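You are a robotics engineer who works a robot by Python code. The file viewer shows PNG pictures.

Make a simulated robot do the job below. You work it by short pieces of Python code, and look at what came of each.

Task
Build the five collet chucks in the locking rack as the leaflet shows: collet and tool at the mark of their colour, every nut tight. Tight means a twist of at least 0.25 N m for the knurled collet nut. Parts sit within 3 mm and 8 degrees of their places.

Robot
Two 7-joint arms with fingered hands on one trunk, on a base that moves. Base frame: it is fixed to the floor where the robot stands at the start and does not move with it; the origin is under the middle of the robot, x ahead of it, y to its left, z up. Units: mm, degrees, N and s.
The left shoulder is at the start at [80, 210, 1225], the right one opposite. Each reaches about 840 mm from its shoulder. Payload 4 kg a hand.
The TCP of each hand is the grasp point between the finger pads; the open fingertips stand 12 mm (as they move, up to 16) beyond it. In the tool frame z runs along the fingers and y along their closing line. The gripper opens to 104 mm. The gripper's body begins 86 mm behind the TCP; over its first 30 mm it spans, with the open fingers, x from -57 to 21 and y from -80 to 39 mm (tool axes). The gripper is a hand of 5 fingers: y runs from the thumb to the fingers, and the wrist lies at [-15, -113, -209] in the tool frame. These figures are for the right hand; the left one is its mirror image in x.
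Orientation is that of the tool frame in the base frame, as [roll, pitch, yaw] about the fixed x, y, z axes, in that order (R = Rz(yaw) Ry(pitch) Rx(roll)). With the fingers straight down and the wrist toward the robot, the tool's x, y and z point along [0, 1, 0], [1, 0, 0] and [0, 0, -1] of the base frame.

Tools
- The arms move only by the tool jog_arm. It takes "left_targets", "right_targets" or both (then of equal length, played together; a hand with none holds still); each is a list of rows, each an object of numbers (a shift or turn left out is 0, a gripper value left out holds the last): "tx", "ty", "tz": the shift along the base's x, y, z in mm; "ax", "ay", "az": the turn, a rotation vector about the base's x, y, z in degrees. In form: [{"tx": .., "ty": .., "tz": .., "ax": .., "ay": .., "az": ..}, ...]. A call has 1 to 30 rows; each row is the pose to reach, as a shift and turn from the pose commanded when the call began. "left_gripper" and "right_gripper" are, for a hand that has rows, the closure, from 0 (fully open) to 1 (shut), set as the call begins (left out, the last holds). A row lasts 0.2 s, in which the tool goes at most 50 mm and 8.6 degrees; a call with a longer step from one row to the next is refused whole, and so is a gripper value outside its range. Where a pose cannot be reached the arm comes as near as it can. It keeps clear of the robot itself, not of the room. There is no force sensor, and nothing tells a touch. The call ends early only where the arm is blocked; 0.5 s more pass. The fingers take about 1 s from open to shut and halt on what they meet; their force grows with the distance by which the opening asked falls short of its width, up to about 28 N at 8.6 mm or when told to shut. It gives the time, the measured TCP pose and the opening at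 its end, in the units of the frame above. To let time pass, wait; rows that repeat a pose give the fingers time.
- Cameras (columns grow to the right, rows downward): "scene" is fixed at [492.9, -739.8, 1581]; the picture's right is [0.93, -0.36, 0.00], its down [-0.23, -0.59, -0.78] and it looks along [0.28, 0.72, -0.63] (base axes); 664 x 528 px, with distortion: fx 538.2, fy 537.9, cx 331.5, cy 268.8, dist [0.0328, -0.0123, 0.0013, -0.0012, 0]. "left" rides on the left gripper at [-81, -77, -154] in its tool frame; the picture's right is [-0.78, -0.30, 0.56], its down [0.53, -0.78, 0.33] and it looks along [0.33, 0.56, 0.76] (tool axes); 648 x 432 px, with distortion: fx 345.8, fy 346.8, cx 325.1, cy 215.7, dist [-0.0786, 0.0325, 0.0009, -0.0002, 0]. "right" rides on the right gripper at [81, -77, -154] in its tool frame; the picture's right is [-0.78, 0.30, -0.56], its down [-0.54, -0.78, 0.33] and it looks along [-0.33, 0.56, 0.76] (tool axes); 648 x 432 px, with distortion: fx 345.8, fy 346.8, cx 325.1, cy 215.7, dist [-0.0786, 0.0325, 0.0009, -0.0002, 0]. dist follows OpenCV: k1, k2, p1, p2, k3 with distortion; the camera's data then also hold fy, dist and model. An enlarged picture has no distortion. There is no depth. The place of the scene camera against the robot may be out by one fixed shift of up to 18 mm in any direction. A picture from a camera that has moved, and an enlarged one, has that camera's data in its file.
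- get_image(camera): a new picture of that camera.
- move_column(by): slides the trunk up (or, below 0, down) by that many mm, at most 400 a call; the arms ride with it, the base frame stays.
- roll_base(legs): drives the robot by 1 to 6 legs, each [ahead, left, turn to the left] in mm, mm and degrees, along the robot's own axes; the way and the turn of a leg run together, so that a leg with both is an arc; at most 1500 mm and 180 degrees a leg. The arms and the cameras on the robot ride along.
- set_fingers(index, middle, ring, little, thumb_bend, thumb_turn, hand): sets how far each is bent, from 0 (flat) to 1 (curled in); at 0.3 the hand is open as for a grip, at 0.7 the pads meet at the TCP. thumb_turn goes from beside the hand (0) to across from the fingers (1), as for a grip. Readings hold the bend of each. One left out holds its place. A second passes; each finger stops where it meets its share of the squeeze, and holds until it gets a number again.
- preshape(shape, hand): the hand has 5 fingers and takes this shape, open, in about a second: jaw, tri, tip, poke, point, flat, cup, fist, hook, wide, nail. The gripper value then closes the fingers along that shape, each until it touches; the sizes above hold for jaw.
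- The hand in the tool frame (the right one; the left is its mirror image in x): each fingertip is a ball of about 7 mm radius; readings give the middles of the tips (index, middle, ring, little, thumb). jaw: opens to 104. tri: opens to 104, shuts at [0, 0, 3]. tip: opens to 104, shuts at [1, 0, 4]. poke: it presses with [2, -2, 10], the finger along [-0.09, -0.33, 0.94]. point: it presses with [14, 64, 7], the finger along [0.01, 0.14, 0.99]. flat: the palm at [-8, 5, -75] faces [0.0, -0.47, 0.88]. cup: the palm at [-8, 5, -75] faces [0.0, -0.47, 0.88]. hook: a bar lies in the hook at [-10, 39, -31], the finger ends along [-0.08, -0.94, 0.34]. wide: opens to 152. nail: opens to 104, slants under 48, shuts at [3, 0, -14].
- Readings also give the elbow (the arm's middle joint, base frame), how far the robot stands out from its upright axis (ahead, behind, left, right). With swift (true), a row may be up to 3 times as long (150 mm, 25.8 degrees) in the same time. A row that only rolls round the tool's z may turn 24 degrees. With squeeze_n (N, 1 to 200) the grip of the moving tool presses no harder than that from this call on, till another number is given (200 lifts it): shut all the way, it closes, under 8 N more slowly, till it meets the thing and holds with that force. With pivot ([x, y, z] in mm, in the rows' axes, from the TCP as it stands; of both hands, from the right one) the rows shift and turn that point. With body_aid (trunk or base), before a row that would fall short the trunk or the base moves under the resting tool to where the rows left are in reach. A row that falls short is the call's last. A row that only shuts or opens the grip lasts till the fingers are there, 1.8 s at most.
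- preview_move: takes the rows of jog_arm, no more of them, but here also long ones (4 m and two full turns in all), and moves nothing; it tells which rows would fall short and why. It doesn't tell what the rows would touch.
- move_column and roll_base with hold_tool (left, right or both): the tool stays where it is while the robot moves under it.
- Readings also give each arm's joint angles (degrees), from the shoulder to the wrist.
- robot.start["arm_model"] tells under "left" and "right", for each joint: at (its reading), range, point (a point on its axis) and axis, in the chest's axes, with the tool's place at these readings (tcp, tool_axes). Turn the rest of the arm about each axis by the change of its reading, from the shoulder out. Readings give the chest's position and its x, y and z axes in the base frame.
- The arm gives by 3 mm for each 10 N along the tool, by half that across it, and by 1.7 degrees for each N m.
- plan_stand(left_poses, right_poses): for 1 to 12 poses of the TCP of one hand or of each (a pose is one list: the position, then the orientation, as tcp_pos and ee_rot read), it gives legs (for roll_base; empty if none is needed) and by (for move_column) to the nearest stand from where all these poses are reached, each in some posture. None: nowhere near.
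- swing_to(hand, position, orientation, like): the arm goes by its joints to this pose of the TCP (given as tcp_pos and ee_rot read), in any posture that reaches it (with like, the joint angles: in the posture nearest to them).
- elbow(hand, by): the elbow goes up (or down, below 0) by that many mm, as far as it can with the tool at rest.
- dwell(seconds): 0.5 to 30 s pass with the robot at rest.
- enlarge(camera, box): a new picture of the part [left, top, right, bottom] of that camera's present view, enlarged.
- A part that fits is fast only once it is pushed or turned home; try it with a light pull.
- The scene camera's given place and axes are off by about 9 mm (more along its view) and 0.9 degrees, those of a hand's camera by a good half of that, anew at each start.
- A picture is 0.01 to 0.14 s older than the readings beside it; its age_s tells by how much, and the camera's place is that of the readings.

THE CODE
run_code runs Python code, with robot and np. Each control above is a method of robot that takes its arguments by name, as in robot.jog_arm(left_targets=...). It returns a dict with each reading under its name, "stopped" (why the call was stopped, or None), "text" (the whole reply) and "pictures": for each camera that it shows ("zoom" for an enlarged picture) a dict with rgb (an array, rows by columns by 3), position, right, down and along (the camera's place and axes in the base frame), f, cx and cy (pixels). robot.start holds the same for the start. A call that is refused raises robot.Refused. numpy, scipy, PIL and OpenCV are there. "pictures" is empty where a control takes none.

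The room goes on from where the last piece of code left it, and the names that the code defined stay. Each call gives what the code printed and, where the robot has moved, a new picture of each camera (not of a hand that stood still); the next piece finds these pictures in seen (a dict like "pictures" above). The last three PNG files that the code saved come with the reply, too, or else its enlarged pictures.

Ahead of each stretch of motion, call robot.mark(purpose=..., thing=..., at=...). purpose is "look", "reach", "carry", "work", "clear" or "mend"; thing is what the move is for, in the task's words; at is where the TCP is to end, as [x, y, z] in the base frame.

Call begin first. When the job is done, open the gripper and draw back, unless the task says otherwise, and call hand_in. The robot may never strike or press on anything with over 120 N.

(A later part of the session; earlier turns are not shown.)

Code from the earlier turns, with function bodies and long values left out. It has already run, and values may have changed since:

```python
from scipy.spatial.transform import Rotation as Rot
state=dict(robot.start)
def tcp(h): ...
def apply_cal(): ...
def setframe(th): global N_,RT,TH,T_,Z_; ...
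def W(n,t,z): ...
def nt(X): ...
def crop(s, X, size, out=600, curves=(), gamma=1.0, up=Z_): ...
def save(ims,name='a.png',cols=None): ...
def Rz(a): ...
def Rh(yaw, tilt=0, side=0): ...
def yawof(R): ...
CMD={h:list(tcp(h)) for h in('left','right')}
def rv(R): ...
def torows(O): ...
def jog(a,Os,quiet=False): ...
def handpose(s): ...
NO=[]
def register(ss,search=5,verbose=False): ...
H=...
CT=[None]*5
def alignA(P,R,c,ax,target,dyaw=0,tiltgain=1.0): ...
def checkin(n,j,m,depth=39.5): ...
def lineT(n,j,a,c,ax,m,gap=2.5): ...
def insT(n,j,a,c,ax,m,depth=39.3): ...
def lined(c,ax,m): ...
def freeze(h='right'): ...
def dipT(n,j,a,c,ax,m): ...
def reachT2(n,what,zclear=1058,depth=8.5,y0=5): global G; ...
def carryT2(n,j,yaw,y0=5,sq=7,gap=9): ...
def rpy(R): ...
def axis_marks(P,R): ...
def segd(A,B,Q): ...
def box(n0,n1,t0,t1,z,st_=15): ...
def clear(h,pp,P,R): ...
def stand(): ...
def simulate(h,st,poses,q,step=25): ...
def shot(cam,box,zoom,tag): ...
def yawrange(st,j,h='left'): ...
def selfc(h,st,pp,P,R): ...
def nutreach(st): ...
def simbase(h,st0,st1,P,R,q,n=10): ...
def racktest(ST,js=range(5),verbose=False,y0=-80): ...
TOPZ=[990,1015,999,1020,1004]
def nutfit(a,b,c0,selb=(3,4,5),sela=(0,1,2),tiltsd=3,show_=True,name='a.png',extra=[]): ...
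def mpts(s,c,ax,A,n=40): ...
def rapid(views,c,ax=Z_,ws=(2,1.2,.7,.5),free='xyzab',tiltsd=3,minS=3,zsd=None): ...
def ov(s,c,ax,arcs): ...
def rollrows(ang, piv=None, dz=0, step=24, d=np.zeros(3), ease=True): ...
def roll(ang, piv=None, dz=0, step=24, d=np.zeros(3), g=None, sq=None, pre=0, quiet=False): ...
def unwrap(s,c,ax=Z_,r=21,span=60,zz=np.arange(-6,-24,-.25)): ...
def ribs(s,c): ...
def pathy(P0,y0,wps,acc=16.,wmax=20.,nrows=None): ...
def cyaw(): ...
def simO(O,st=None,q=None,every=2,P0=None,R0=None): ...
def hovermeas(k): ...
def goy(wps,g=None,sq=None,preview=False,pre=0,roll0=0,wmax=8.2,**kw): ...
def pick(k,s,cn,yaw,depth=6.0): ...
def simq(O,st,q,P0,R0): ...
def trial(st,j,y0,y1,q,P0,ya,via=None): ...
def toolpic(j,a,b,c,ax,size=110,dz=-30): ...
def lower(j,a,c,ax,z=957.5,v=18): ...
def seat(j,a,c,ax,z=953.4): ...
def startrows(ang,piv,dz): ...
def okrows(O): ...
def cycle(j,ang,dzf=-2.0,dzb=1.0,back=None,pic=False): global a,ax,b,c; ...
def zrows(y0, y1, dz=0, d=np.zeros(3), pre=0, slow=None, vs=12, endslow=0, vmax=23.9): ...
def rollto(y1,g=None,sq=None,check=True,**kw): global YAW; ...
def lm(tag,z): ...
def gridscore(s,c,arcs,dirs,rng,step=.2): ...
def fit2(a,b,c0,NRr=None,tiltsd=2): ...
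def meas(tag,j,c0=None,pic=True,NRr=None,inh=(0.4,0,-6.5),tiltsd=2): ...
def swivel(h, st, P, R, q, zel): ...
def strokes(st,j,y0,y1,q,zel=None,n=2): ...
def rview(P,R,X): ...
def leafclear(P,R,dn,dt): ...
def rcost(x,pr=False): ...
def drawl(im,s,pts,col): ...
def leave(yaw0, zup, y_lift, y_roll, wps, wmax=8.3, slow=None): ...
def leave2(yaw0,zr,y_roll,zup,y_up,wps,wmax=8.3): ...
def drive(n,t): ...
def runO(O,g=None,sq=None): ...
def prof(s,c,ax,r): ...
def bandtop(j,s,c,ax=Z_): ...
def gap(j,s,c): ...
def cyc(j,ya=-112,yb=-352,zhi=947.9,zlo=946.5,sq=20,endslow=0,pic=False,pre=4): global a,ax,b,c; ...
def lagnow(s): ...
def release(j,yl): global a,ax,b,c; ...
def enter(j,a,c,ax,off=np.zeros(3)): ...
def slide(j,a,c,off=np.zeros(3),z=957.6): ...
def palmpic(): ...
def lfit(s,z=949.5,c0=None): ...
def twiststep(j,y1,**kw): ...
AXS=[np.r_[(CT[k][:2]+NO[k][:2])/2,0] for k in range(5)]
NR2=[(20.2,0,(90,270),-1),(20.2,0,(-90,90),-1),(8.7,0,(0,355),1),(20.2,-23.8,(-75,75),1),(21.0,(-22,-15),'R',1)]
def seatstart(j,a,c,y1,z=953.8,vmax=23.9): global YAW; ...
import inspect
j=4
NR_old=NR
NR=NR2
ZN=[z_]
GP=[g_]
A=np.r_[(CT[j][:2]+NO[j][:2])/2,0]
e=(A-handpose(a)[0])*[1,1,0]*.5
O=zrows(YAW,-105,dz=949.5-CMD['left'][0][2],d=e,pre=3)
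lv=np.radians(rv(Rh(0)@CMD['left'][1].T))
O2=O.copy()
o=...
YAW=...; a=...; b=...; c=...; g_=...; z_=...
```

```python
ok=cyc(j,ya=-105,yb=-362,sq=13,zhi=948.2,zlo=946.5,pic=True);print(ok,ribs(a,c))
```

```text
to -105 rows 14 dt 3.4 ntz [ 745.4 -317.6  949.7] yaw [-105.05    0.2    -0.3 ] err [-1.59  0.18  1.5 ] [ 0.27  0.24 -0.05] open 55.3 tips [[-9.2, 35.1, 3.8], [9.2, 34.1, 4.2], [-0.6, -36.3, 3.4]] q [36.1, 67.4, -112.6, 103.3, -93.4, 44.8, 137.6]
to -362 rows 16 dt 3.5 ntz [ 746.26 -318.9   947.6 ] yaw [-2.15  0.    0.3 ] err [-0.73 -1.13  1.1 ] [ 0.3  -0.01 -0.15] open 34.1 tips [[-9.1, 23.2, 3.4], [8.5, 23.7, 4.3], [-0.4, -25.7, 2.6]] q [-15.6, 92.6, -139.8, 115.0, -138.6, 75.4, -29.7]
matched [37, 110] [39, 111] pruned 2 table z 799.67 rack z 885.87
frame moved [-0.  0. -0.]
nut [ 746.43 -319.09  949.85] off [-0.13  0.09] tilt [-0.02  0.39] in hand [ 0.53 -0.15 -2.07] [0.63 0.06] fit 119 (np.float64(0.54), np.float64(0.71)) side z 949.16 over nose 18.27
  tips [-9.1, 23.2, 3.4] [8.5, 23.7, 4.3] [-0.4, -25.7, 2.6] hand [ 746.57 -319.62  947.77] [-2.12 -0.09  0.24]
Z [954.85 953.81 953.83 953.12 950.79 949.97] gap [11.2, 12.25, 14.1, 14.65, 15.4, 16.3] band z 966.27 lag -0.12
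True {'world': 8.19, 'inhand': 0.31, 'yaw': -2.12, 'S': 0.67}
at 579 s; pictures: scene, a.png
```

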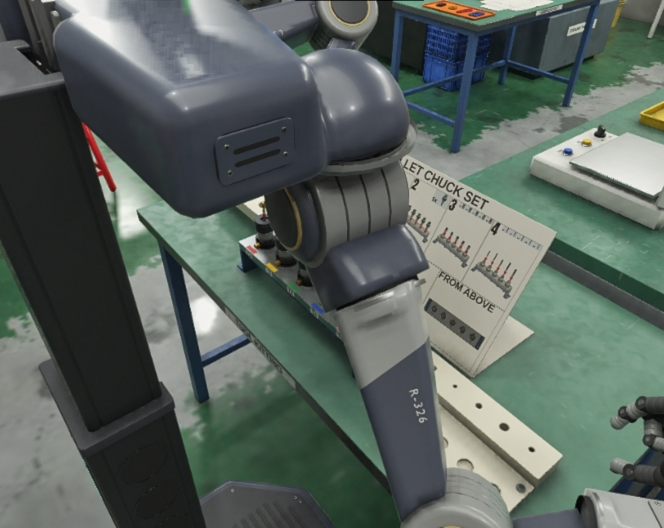

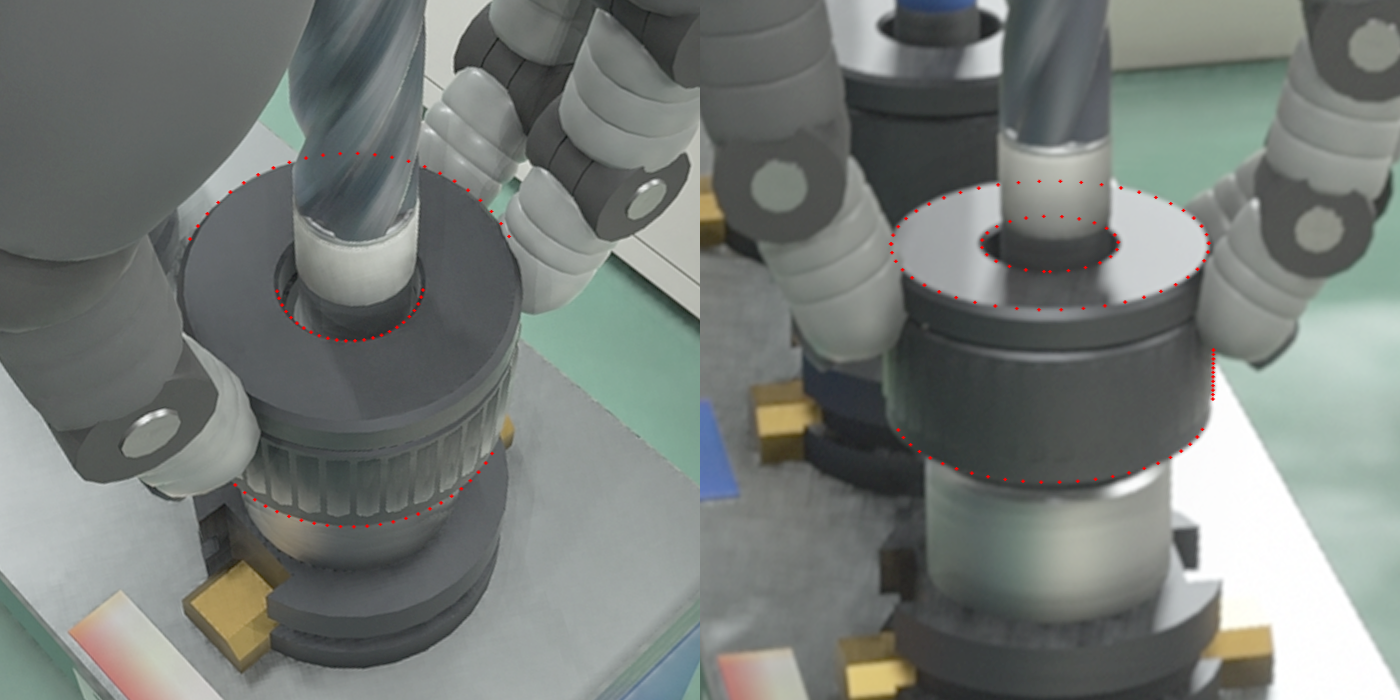

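```python
e=(A-handpose(a)[0])*[1,1,0]*.4
if rollto(-228,g=.47,pre=2,dz=944.5-CMD['left'][0][2],d=e):
    s1=twiststep(j,-335,g=1.0,sq=200,pre=4,dz=-.6)
```

```text
to -228 rows 9 dt 2.2 ntz [ 745.5 -316.9  945.8] yaw [132.35   0.3   -0.2 ] err [-1.48  0.7   1.3 ] [-0.09 -0.35  0.35] open 54.4 tips [[-9.6, 34.5, 3.9], [8.9, 34.6, 3.9], [-0.3, -36.4, 2.6]] q [-8.2, 74.0, -107.6, 72.9, -79.3, 98.7, 35.7]
to -335 rows 16 dt 3.4 ntz [ 746.61 -318.07  944.7 ] yaw [25.15  0.1   0.1 ] err [-0.37 -0.47  0.8 ] [0.05 0.13 0.15] open 29.4 tips [[-8.2, 21.9, 4.8], [10.0, 20.5, 2.2], [-1.4, -25.9, 2.6]] q [-17.7, 87.8, -130.7, 106.6, -120.6, 86.7, -18.7]
matched [25] [24] pruned 1 table z 799.68 rack z 885.87
frame moved [0. 0. 0.]
   nut [ -0.48   0.24 949.5 ] in hand [-0.91 -1.31 -5.05] hand [ 746.84 -317.56  944.45] {'world': 0.24, 'inhand': 4.99, 'yaw': 25.25, 'S': 0.56} 73 lag 0.25
at 584 s; pictures: scene, left, a.png
```

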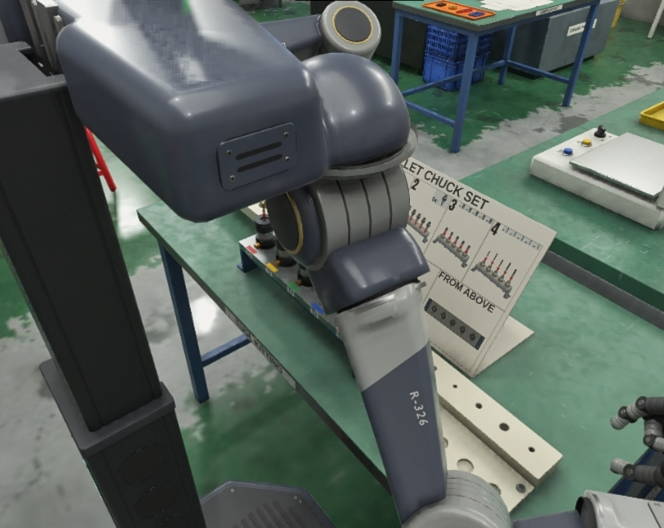

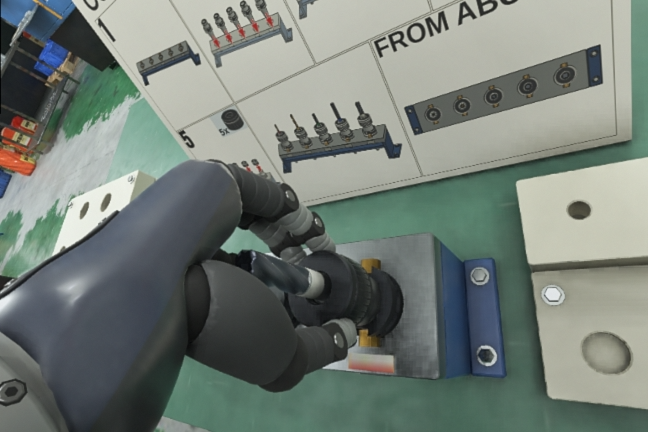

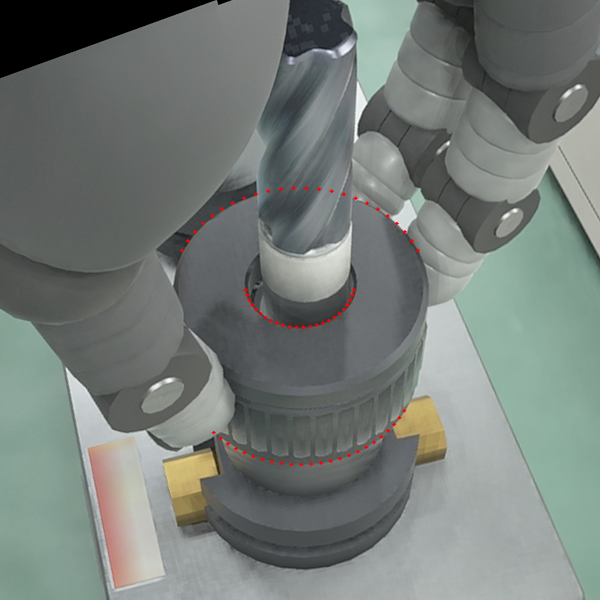

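```python
s2=twiststep(j,-357)
```

```text
to -357 rows 3 dt 1.0 ntz [ 746.71 -318.09  944.7 ] yaw [ 3.25  0.3  -0.1 ] err [-0.27 -0.5   0.8 ] [-0.12  0.29  0.25] open 29.1 tips [[-8.2, 21.9, 4.8], [9.1, 20.6, 4.4], [-1.4, -25.9, 2.6]] q [-15.7, 91.9, -138.2, 114.1, -135.1, 77.4, -27.2]
matched [21] [21] pruned 2 table z 799.68 rack z 885.88
frame moved [0.01 0.   0.  ]
   nut [ -0.49   0.37 949.5 ] in hand [-1.18 -1.05 -4.73] hand [ 746.99 -317.59  944.76] {'world': 8.41, 'inhand': 5.17, 'yaw': 3.24, 'S': 0.71} 61 lag 0.24
at 585 s; pictures: scene, left, a.png
```

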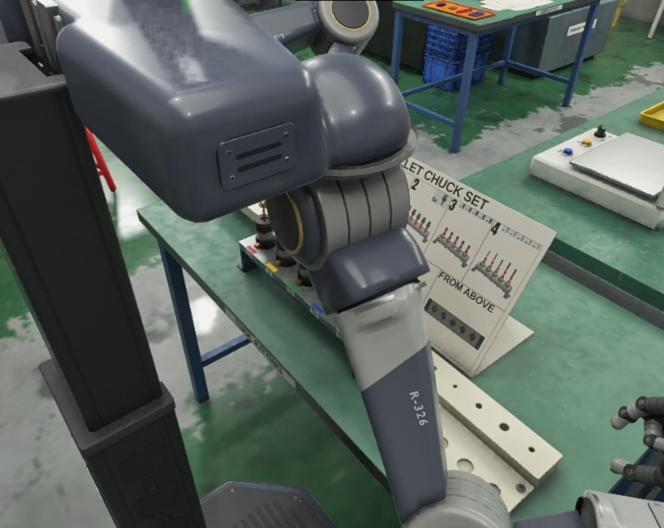

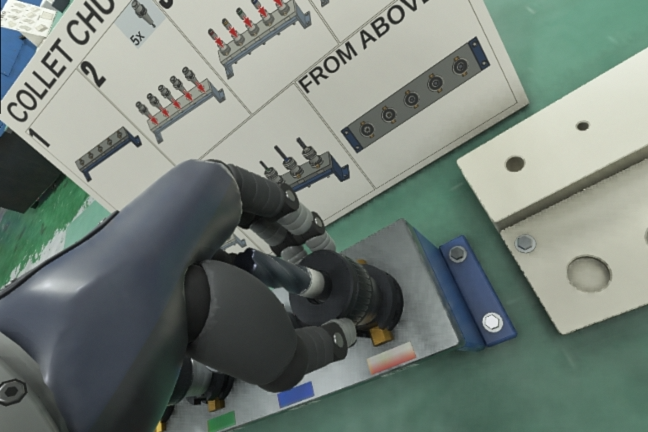

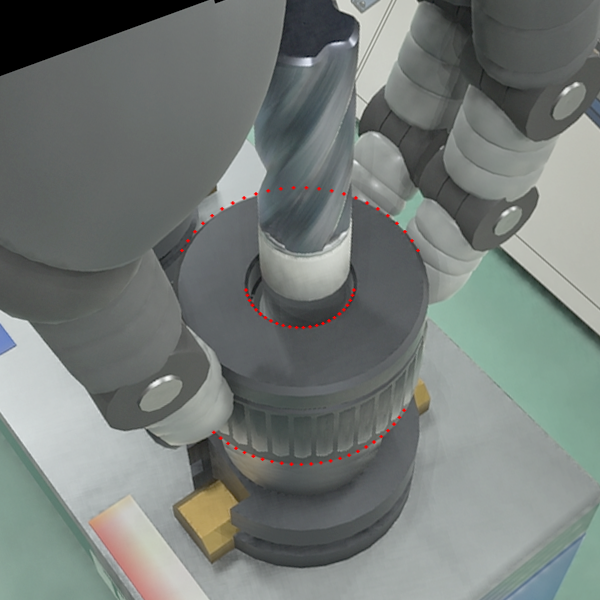

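```python
a,b,c,ax=meas('mid',j,c0=AXS[j]+[0,0,949.5]);print(gap(j,b,c),ribs(a,c),lagnow(a))
print(robot.preview_move(left_targets=torows(zrows(YAW,-380,endslow=70)))['text'])
simO(zrows(YAW,-380,endslow=70),every=1)
```

```text
matched [39, 109] [39, 110] pruned 3 table z 799.68 rack z 885.87
frame moved [ 0.  0. -0.]
nut [ 746.13 -318.77  949.36] off [-0.44  0.41] tilt [-0.45  0.56] in hand [-1.1  -0.94 -4.57] [ 0.45 -0.65] fit 141 (np.float64(0.46), np.float64(0.71)) side z 948.90 over nose 17.77
  tips [-8.2, 21.9, 4.8] [9.1, 20.6, 4.4] [-1.4, -25.9, 2.6] hand [ 746.99 -317.63  944.78] [ 3.24  0.23 -0.13]
(16.85, np.float64(949.5857633396632)) {'world': 8.31, 'inhand': 5.06, 'yaw': 3.24, 'S': 0.71} 0.24224169243095162
every row is in reach
left fingertips at the last pose, as now bent (base frame): [[827.0, -99.0, 941.0], [827.0, -82.0, 941.0], [803.0, -64.0, 1011.0], [803.0, -52.0, 1016.0], [779.0, -90.0, 942.0]]
   0 [ 747. -318.  944.] -5 err 0 [  -8.   88. -136.  115. -145.   77.  -38.] elbow [ 812. -135. 1338.] (39, 'wrist', 'tools') 79
   1 [ 747. -318.  944.] -13 err 0 [  -3.   86. -136.  117. -152.   75.  -46.] elbow [ 814. -107. 1329.] (37, 'wrist', 'tools') 82
   2 [ 747. -318.  944.] -20 err 0 [   2.   85. -136.  118. -158.   71.  -54.] elbow [ 812.  -79. 1321.] (32, 'wrist', 'tools') 85
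at 585 s; pictures: scene, a.png
```

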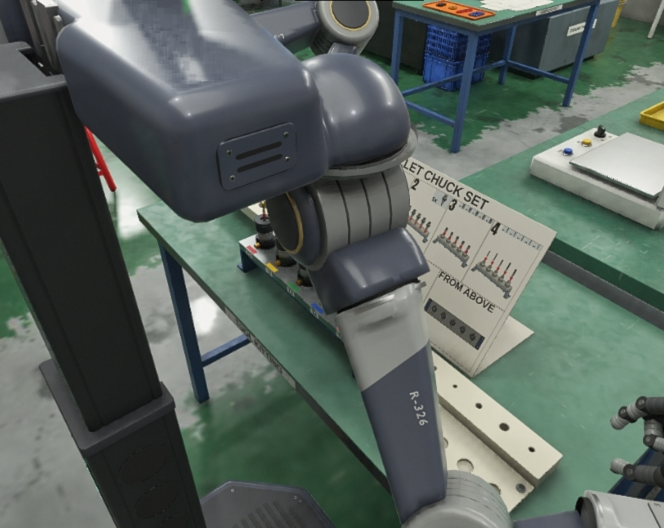

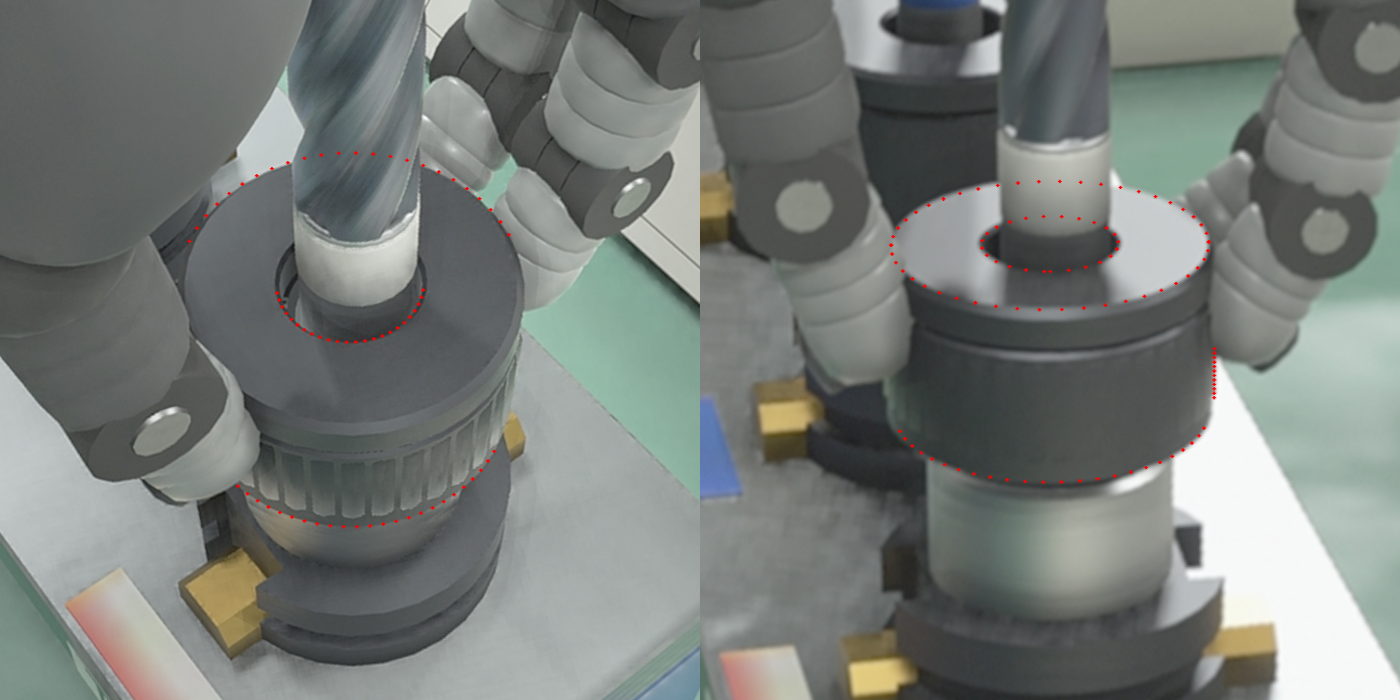

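```python
s3=twiststep(j,-378)
```

```text
to -378 rows 3 dt 1.3 ntz [ 746.98 -318.59  944.9 ] yaw [-17.45   0.2    0.1 ] err [-0. -1.  1.] [0.16 0.16 0.55] open 29.0 tips [[-8.3, 23.6, 4.5], [9.1, 20.6, 4.4], [-1.0, -25.8, 3.0]] q [-8.6, 92.2, -142.4, 118.2, -152.8, 69.1, -39.9]
matched [15] [14] pruned 1 table z 799.68 rack z 885.87
frame moved [-0. -0. -0.]
   nut [ -0.31   0.09 949.5 ] in hand [-1.15 -0.67 -4.54] hand [ 747.18 -318.19  944.96] {'world': 7.91, 'inhand': 5.33, 'yaw': -17.42, 'S': 0.78} 72 lag 0.58
at 586 s; pictures: scene, left, a.png
```

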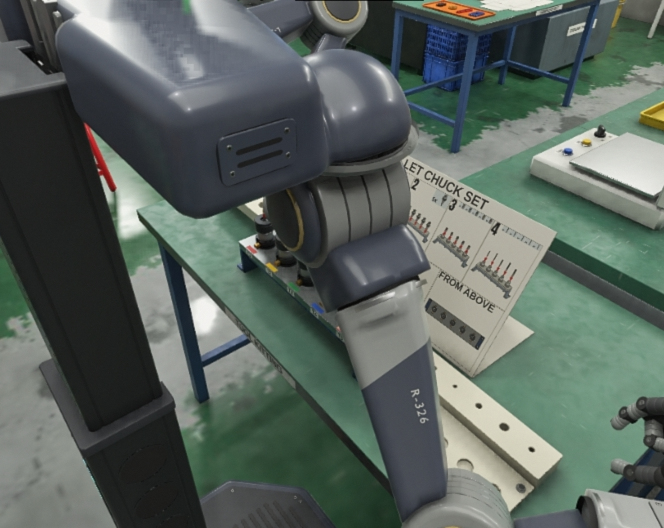

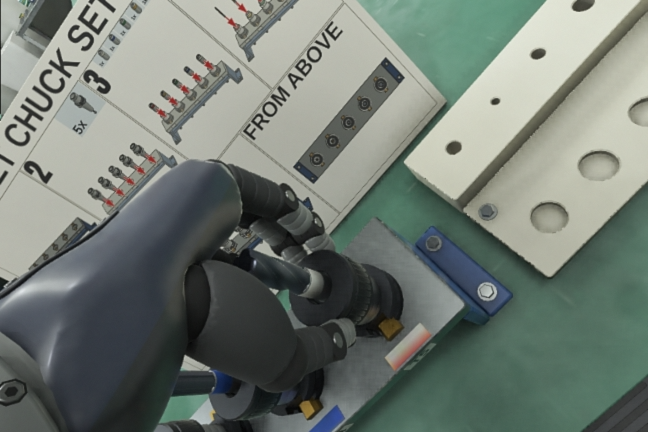

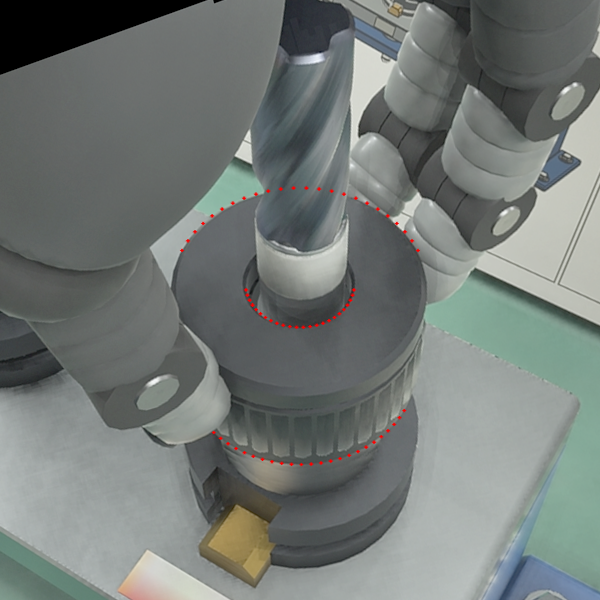

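```python
e=(A-handpose(s3)[0])*[1,1,0]*.4
if rollto(-308,g=.47,pre=2,dz=944.5-CMD['left'][0][2],d=e):
    s0=shot('left',[230,100,648,432],3,'base');register([s0]);apply_cal();print('unloaded lag',lagnow(s0),ribs(s0,AXS[j]+[0,0,949.5]))
    s4=twiststep(j,-342,g=1.0,sq=200,pre=4,dz=-.3)
```

```text
to -308 rows 7 dt 1.8 ntz [ 745.83 -318.25  945.7 ] yaw [52.45  0.5  -0.  ] err [-0.9  -0.25  1.2 ] [-0.4   0.31  0.45] open 55.0 tips [[-8.7, 35.3, 3.7], [9.7, 33.7, 3.8], [0.3, -36.2, 2.8]] q [-14.8, 77.2, -118.0, 95.5, -113.4, 100.4, -9.2]
matched [23] [23] pruned 0 table z 799.67 rack z 885.87
frame moved [-0.  0. -0.]
unloaded lag 0.32566509550281353 {'world': 8.74, 'inhand': 6.42, 'yaw': 52.33, 'S': 0.59}
to -342 rows 8 dt 2.1 ntz [ 744.55 -316.92  944.4 ] yaw [19.15  0.2   0.  ] err [-2.17  1.07  0.2 ] [-0.06  0.19  1.15] open 31.1 tips [[-7.3, 25.1, 4.4], [10.0, 20.5, 3.3], [-7.2, -24.4, 3.0]] q [-13.6, 83.6, -129.2, 108.4, -129.0, 88.9, -24.5]
matched [23] [23] pruned 1 table z 799.67 rack z 885.87
frame moved [-0. -0. -0.]
   nut [  0.04  -0.21 949.5 ] in hand [-3.85  0.63 -4.87] hand [ 744.69 -315.96  944.64] {'world': 8.85, 'inhand': 9.87, 'yaw': 18.98, 'S': 0.54} 58 lag 0.98
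at 590 s; pictures: scene, left, a.png
```

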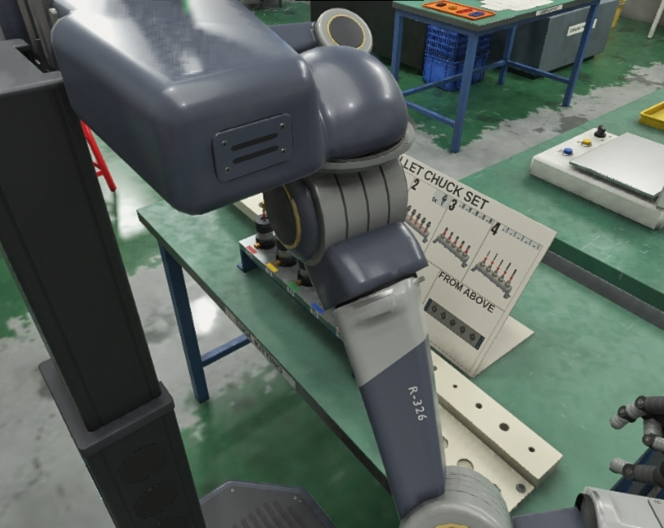

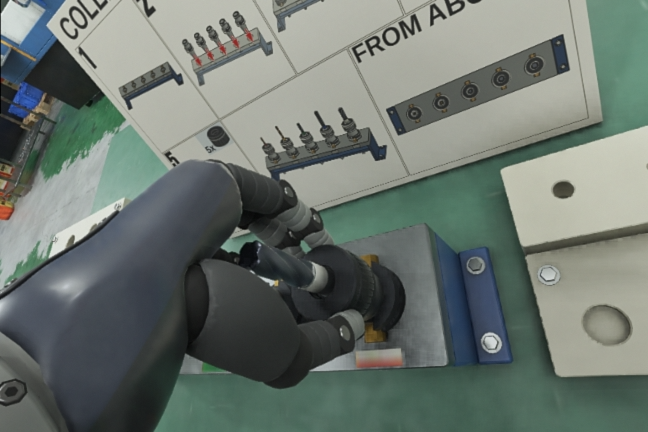

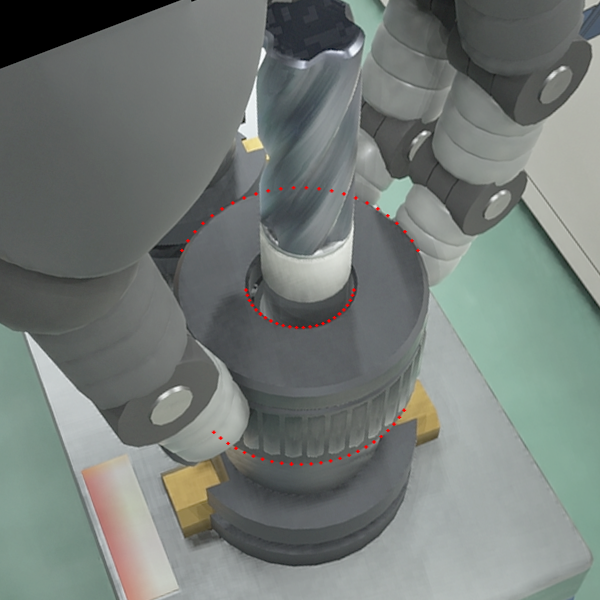

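```python
b4=shot('right',[30,0,330,260],5,'load');register([s4,b4]);apply_cal()
yl=yawof(handpose(s4)[1])[0];print('loaded',yl,yawof(tcp('left')[1]))
release(j,yl);YAW=yawof(CMD['left'][1])[0]-360;print(YAW,yawof(tcp('left')[1]))
```

```text
matched [23, 109] [23, 112] pruned 2 table z 799.67 rack z 885.87
frame moved [ 0.  0. -0.]
loaded 18.97541340995033 [19.15  0.2   0.  ]
left rows 3 t 592.1 ntz [ 746.01 -317.99  947.9 ] ypr [17.95  0.4   0.1 ] err [-0.71  0.01  0.7 ] [-0.03  0.41 -0.05] open 56.5 q [-12.9, 84.3, -128.5, 109.4, -129.2, 89.1, -25.6]
matched [39, 111] [39, 113] pruned 2 table z 799.67 rack z 885.86
frame moved [ 0.    0.01 -0.  ]
nut [ 746.67 -319.18  949.32] off [ 0.1 -0. ] tilt [ 0.12 -0.15] in hand [-1.79  0.26 -1.16] [-0.13 -0.22] fit 123 (np.float64(0.37), np.float64(0.75)) side z 948.70 over nose 17.74
  tips [-9.7, 34.9, 4.3] [8.7, 34.1, 3.6] [0.8, -37.5, 3.3] hand [ 745.87 -317.56  948.16] [17.92  0.29  0.05]
{'world': 8.39, 'inhand': 0.47, 'yaw': 17.92, 'S': 0.64} (16.75, np.float64(949.3727407784417)) spring back 1.05 deg = 0.62 N m
sync left [-0.86  0.43  0.96] [-0.05  0.29 -0.08]
-342.07755539406037 [17.95  0.4   0.1 ]
at 592 s; pictures: scene, left, a.png
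```

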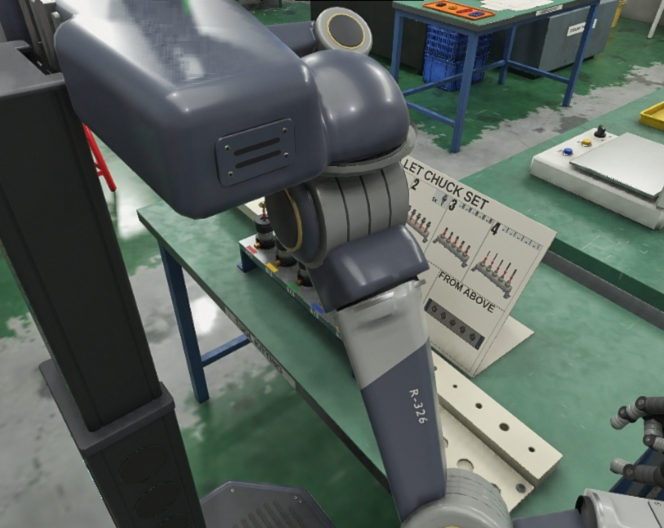

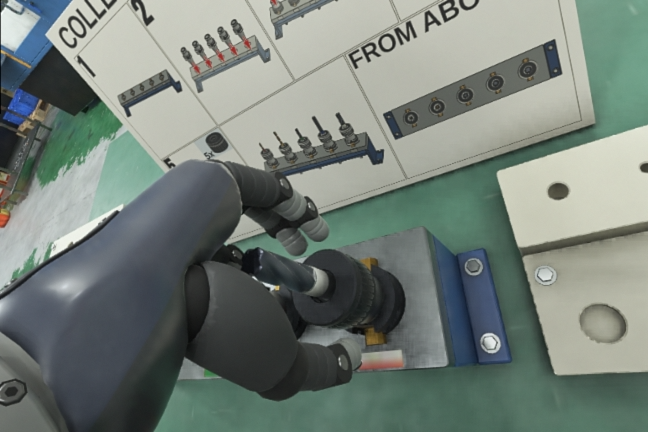

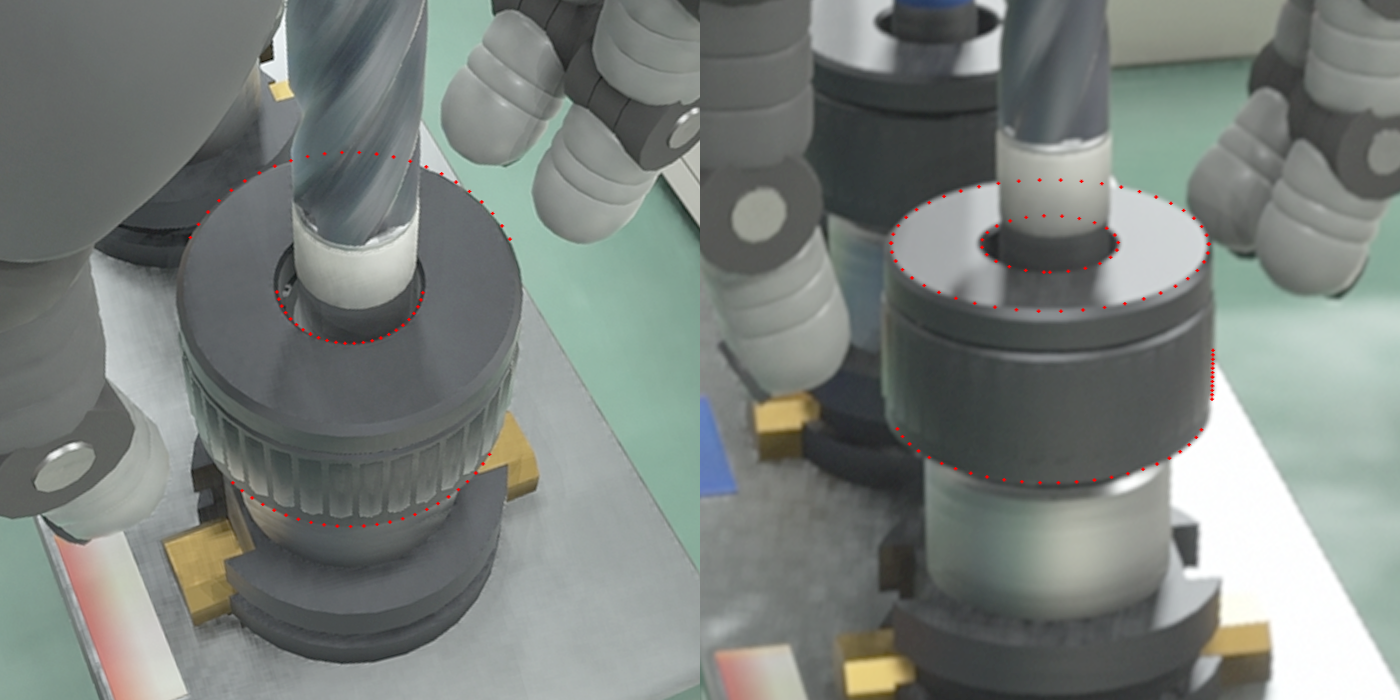

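```python
P0=CMD['left'][0]
O=pathy(P0,YAW,[(np.r_[P0[:2],1062],-345,48,14),(W(705,-215,1150),-352,45,0)],wmax=8.2,acc=20)
print(len(O),okrows(O));simO(O,every=1)
```

```text
PREVIEW: left hand would fall short: row 7, 8 (row 7: the arm would meet the robot's body; short by 10.0 mm and 0.0 degrees; the last pose is in reach with the trunk moved by 100.0 mm; with body_aid the robot looks for a place from which the rows are in reach)
left fingertips at the last pose, as now bent (base frame): [[772.0, 3.0, 1146.0], [765.0, 19.0, 1146.0], [719.0, 16.0, 1206.0], [715.0, 26.0, 1212.0], [703.0, -19.0, 1147.0]]
8 False
   0 [ 746. -318.  965.] 17 err 0 [ -12.   87. -127.  111. -127.   89.  -27.] elbow [ 810. -153. 1335.] (56, 'wrist', 'tools') 62
   1 [ 746. -318.  998.] 17 err 0 [ -11.   92. -124.  115. -123.   90.  -29.] elbow [ 810. -145. 1360.] (85, 'wrist', 'tools') 38
   2 [ 746. -318. 1040.] 16 err 0 [  -9.   99. -117.  119. -117.   92.  -33.] elbow [ 807. -132. 1391.] (124, 'wrist', 'tools') 18
   3 [ 740. -302. 1075.] 14 err 0 [  -4.  104. -112.  125. -113.   94.  -35.] elbow [ 803. -108. 1415.] (153, 'wrist', 'tools') 10
   4 [ 728. -273. 1100.] 12 err 0 [   2.  107. -106.  132. -111.   96.  -37.] elbow [ 797.  -74. 1430.] (173, 'wrist', 'tools') -2
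   5 [ 717. -244. 1125.] 10 err 0 [  10.  110.  -98.  140. -107.   97.  -41.] elbow [ 786.  -35. 1441.] (199, 'wrist', 'tools') -13
   6 [ 709. -224. 1142.] 9 err 0 [  17.  111.  -90.  144. -103.   99.  -45.] elbow [ 774.   -2. 1444.] (219, 'wrist', 'tools') -22
   7 [ 705. -215. 1150.] 8 err 3 [  20.  112.  -86.  145. -100.  100.  -47.] elbow [ 768.   11. 1445.] (228, 'wrist', 'tools') -23
at 592 s; pictures: scene
```

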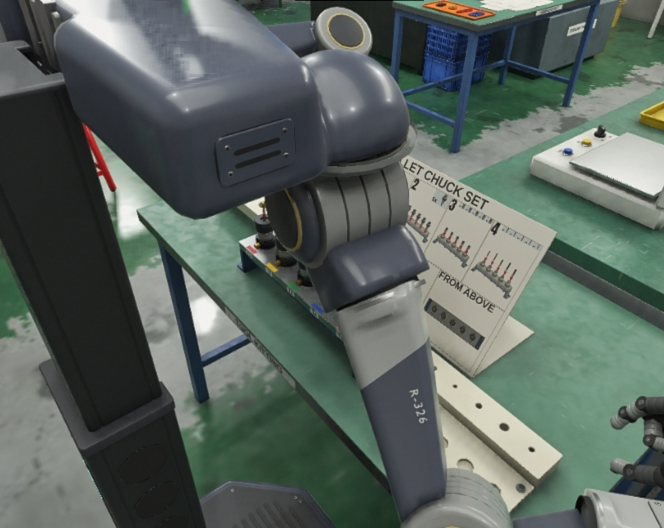

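```python
for end,y in ((W(790,-260,1140),-345),(W(780,-318,1140),-342),(W(790,-200,1130),-352)):
    O=pathy(P0,YAW,[(np.r_[P0[:2],1050],YAW,48,18),(end,y,45,0)],wmax=8.2,acc=20)
    print(nt(end),len(O),okrows(O));simO(O,every=2)
```

```text
[ 790. -260. 1140.] 7 True
   0 [ 746. -318.  965.] 18 err 0 [ -12.   87. -127.  111. -127.   89.  -27.] elbow [ 810. -153. 1335.] (56, 'wrist', 'tools') 62
   2 [ 746. -317. 1042.] 18 err 0 [  -9.   99. -117.  118. -115.   93.  -31.] elbow [ 807. -134. 1392.] (125, 'wrist', 'tools') 19
   4 [ 774. -281. 1108.] 16 err 0 [   7.  107. -104.  125. -110.   94.  -46.] elbow [ 794.  -51. 1430.] (172, 'wrist', 'tools') 45
   6 [ 790. -260. 1140.] 15 err 0 [  17.  108.  -96.  126. -109.   96.  -56.] elbow [ 779.   -4. 1431.] (199, 'wrist', 'tools') 61
[ 780. -318. 1140.] 6 True
   0 [ 746. -318.  968.] 18 err 0 [ -12.   88. -127.  111. -126.   89.  -27.] elbow [ 810. -153. 1336.] (58, 'wrist', 'tools') 60
   2 [ 748. -318. 1053.] 18 err 0 [  -8.  100. -115.  118. -114.   93.  -33.] elbow [ 806. -130. 1399.] (136, 'wrist', 'tools') 20
   4 [ 775. -318. 1126.] 18 err 0 [  -0.  109. -102.  117. -105.   97.  -45.] elbow [ 796.  -88. 1436.] (199, 'wrist', 'tools') 46
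   5 [ 780. -318. 1140.] 18 err 0 [   1.  109.  -99.  117. -103.   98.  -48.] elbow [ 794.  -80. 1438.] (212, 'wrist', 'tools') 52
[ 790. -200. 1130.] 8 True
   0 [ 746. -318.  965.] 18 err 0 [ -12.   87. -127.  111. -127.   89.  -27.] elbow [ 810. -153. 1334.] (56, 'wrist', 'tools') 63
   2 [ 746. -317. 1038.] 18 err 0 [  -9.   98. -118.  118. -116.   93.  -31.] elbow [ 807. -136. 1389.] (122, 'wrist', 'tools') 20
   4 [ 767. -262. 1088.] 13 err 0 [  10.  105. -109.  129. -117.   91.  -45.] elbow [ 793.  -37. 1422.] (151, 'wrist', 'tools') 37
   6 [ 786. -210. 1124.] 9 err 0 [  33.  105.  -97.  135. -118.   88.  -65.] elbow [ 745.   68. 1417.] (185, 'wrist', 'tools') 56
   7 [ 790. -200. 1130.] 8 err 0 [  37.  104.  -94.  136. -118.   88.  -70.] elbow [ 733.   86. 1409.] (193, 'wrist', 'tools') 60
at 592 s; pictures: scene
```

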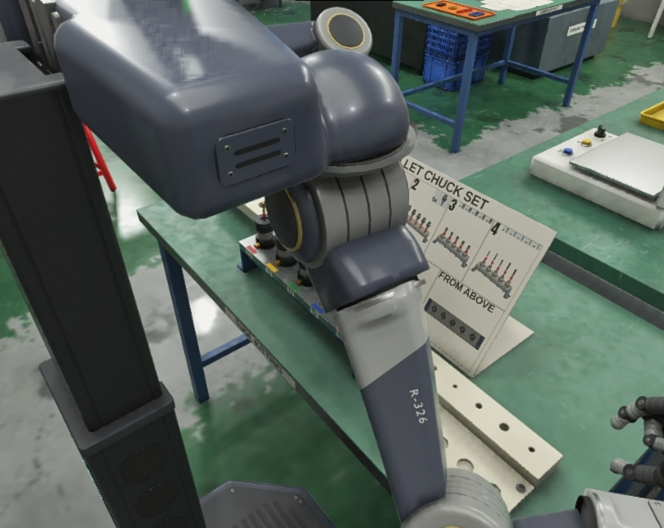

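```python
end=W(780,-305,1150)
O=pathy(P0,YAW,[(np.r_[P0[:2],1052],YAW,48,18),(end,YAW,45,0)],wmax=8.2,acc=20)
robot.mark(purpose='clear',thing='collet nut',at=[float(x) for x in end])
if okrows(O):
    Z6=np.zeros_like(O)
    r=jog({'left_targets':torows(O),'right_targets':torows(Z6),'left_gripper':0.0,'right_gripper':0.0},{'left':O,'right':Z6})
    print(r.get('stopped'),state['left_opening'],state['right_opening'])
```

```text
left rows 7 t 593.9 ntz [ 779.2  -305.21 1151.  ] ypr [18.05  0.4   0.1 ] err [-0.8  -0.21  1.  ] [0.02 0.12 0.13] open 100.5 q [3.7, 112.5, -96.8, 119.6, -100.7, 98.2, -47.8]
right rows 7 t 593.9 ntz [ 732.19 -766.75 1056.8 ] ypr [ 35.51 -19.8   32.86] err [ 8.14  1.81 -0.01] [-0.28  0.08 -0.72] open 94.7 q [97.0, 49.4, -53.6, 62.9, 102.7, -115.1, -61.2]
None 100.5 94.7
at 594 s; pictures: scene, right, left
```

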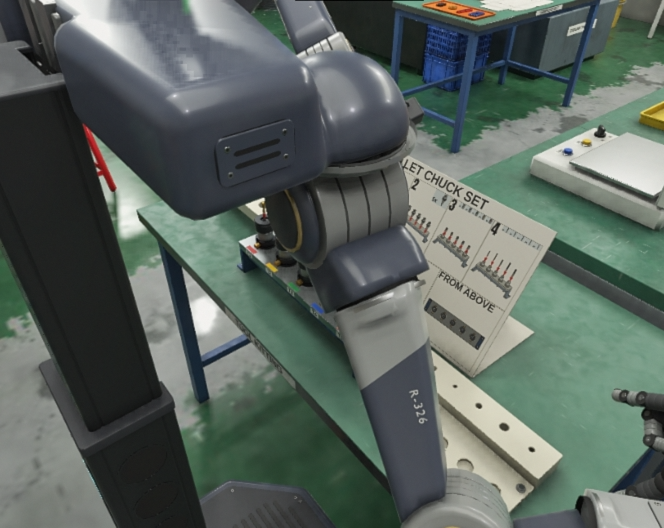

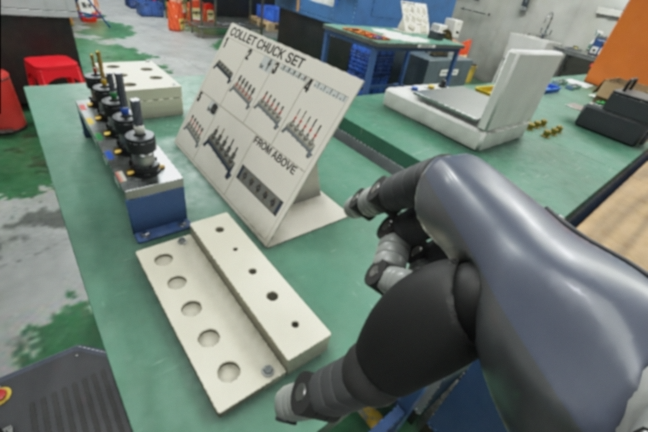

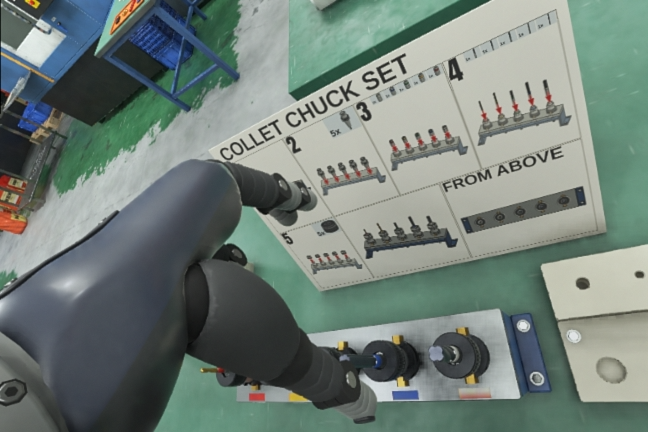

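```python
from PIL import Image
fr=shot('right',[50,30,230,250],5,'final');fl=shot('left',[180,280,560,432],4,'final');fs=shot('scene',[220,180,380,340],5,'final');fp=shot('left',[290,60,610,280],4,'leaf')
register([fr,fl]);apply_cal()
Image.fromarray((255*(fr['rgb']/255.)**.7).astype('uint8')).save('f1.png')
Image.fromarray((255*(fl['rgb']/255.)**.7).astype('uint8')).save('f2.png')
im1=Image.fromarray(fs['rgb']);im2=Image.fromarray(fp['rgb']);H=800;im1=im1.resize((int(im1.width*H/im1.height),H));im2=im2.resize((int(im2.width*H/im2.height),H));o=Image.new('RGB',(im1.width+im2.width,H));o.paste(im1,(0,0));o.paste(im2,(im1.width,0));o.save('f3.png')
```

```text
matched [43, 12] [43, 11] pruned 0 table z 799.67 rack z 885.85
frame moved [-0.01  0.   -0.01]
Traceback (most recent call last):
  File "code197", line 4, in <module>
    Image.fromarray((255*(fr['rgb']/255.)**.7).astype('uint8')).save('f1.png')
                          ~~^^^^^^^
KeyError: 'rgb'
at 611 s; pictures: 2825_zoom.png, 2826_zoom.png, 2827_zoom.png
```

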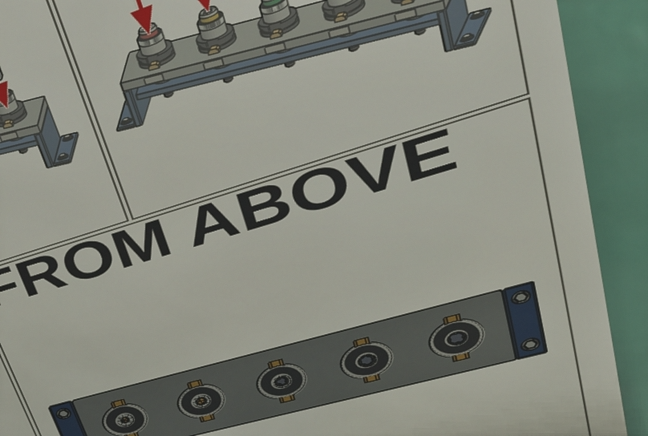

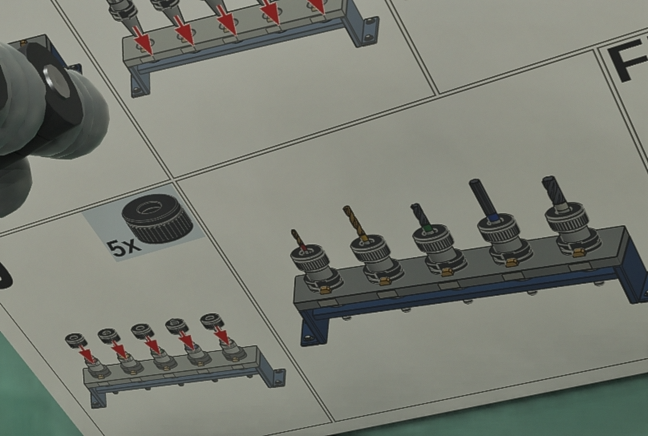

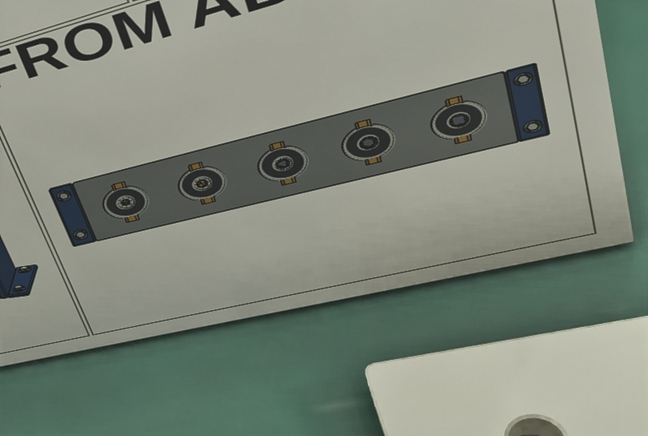

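```python
print(fr.keys())
save([crop(fr,AXS[2]+[0,0,950],260,1200,gamma=.65)],'f1.png') if 'name' in inspect.signature(save).parameters or len(inspect.signature(save).parameters)>1 else None
```

```text
dict_keys(['id', 'cam', 'tag', 'img', 'valid', 'f', 'cx', 'cy', 'p0', 'R0', 't', 'p', 'R', 'tp', 'tR', 'raw', 'tips', 'g'])
at 611 s; pictures: f1.png
```

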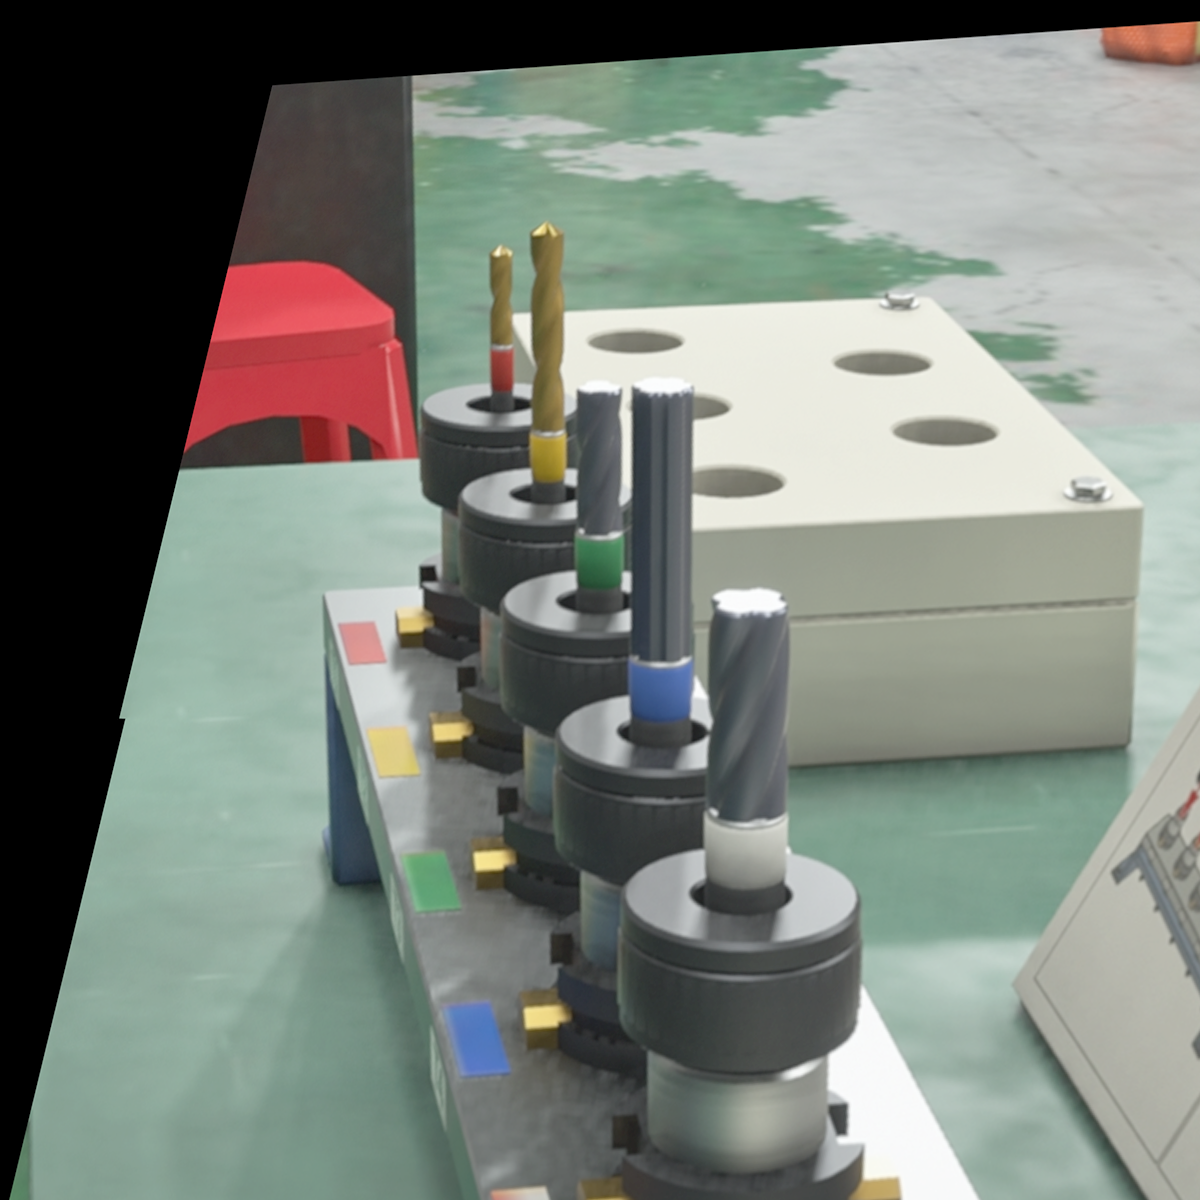

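```python
th=np.linspace(0,2*np.pi,48,endpoint=False);ring=lambda C,r:C+r*np.c_[np.cos(th),np.sin(th),0*th]
cur=[ring(AXS[k]+[0,0,949.5],20.3) for k in range(5)]+[((AXS[k]+[0,0,TOPZ[k]])[None],(0,255,255)) for k in range(5)]
save([crop(fr,AXS[3]+[0,0,945],230,(1100,1300),cur,gamma=.65)],'f1.png')
save([crop(fl,AXS[3]+[0,0,930],420,(1400,600),cur,gamma=.65,up=N_)],'f2.png')
for k in range(5):
    cb,sb=gridscore(fr,AXS[k]+[0,0,949.5],NR2 if k==4 else NR_old,[N_,Z_],3);cb,_,_=rapid([(fr,NR2 if k==4 else NR_old)],cb,free='xz',ws=(.8,.5));print(k,nt(cb-AXS[k]),round(sb,2))
```

```text
0 [ -0.1   -0.09 949.58] 0.58
1 [ -0.15   0.16 949.71] 0.55
2 [ -0.01   0.   949.83] 0.52
3 [  0.56   0.07 949.47] 0.52
4 [  0.17   0.01 949.44] 0.78
at 611 s; pictures: f1.png, f2.png
```

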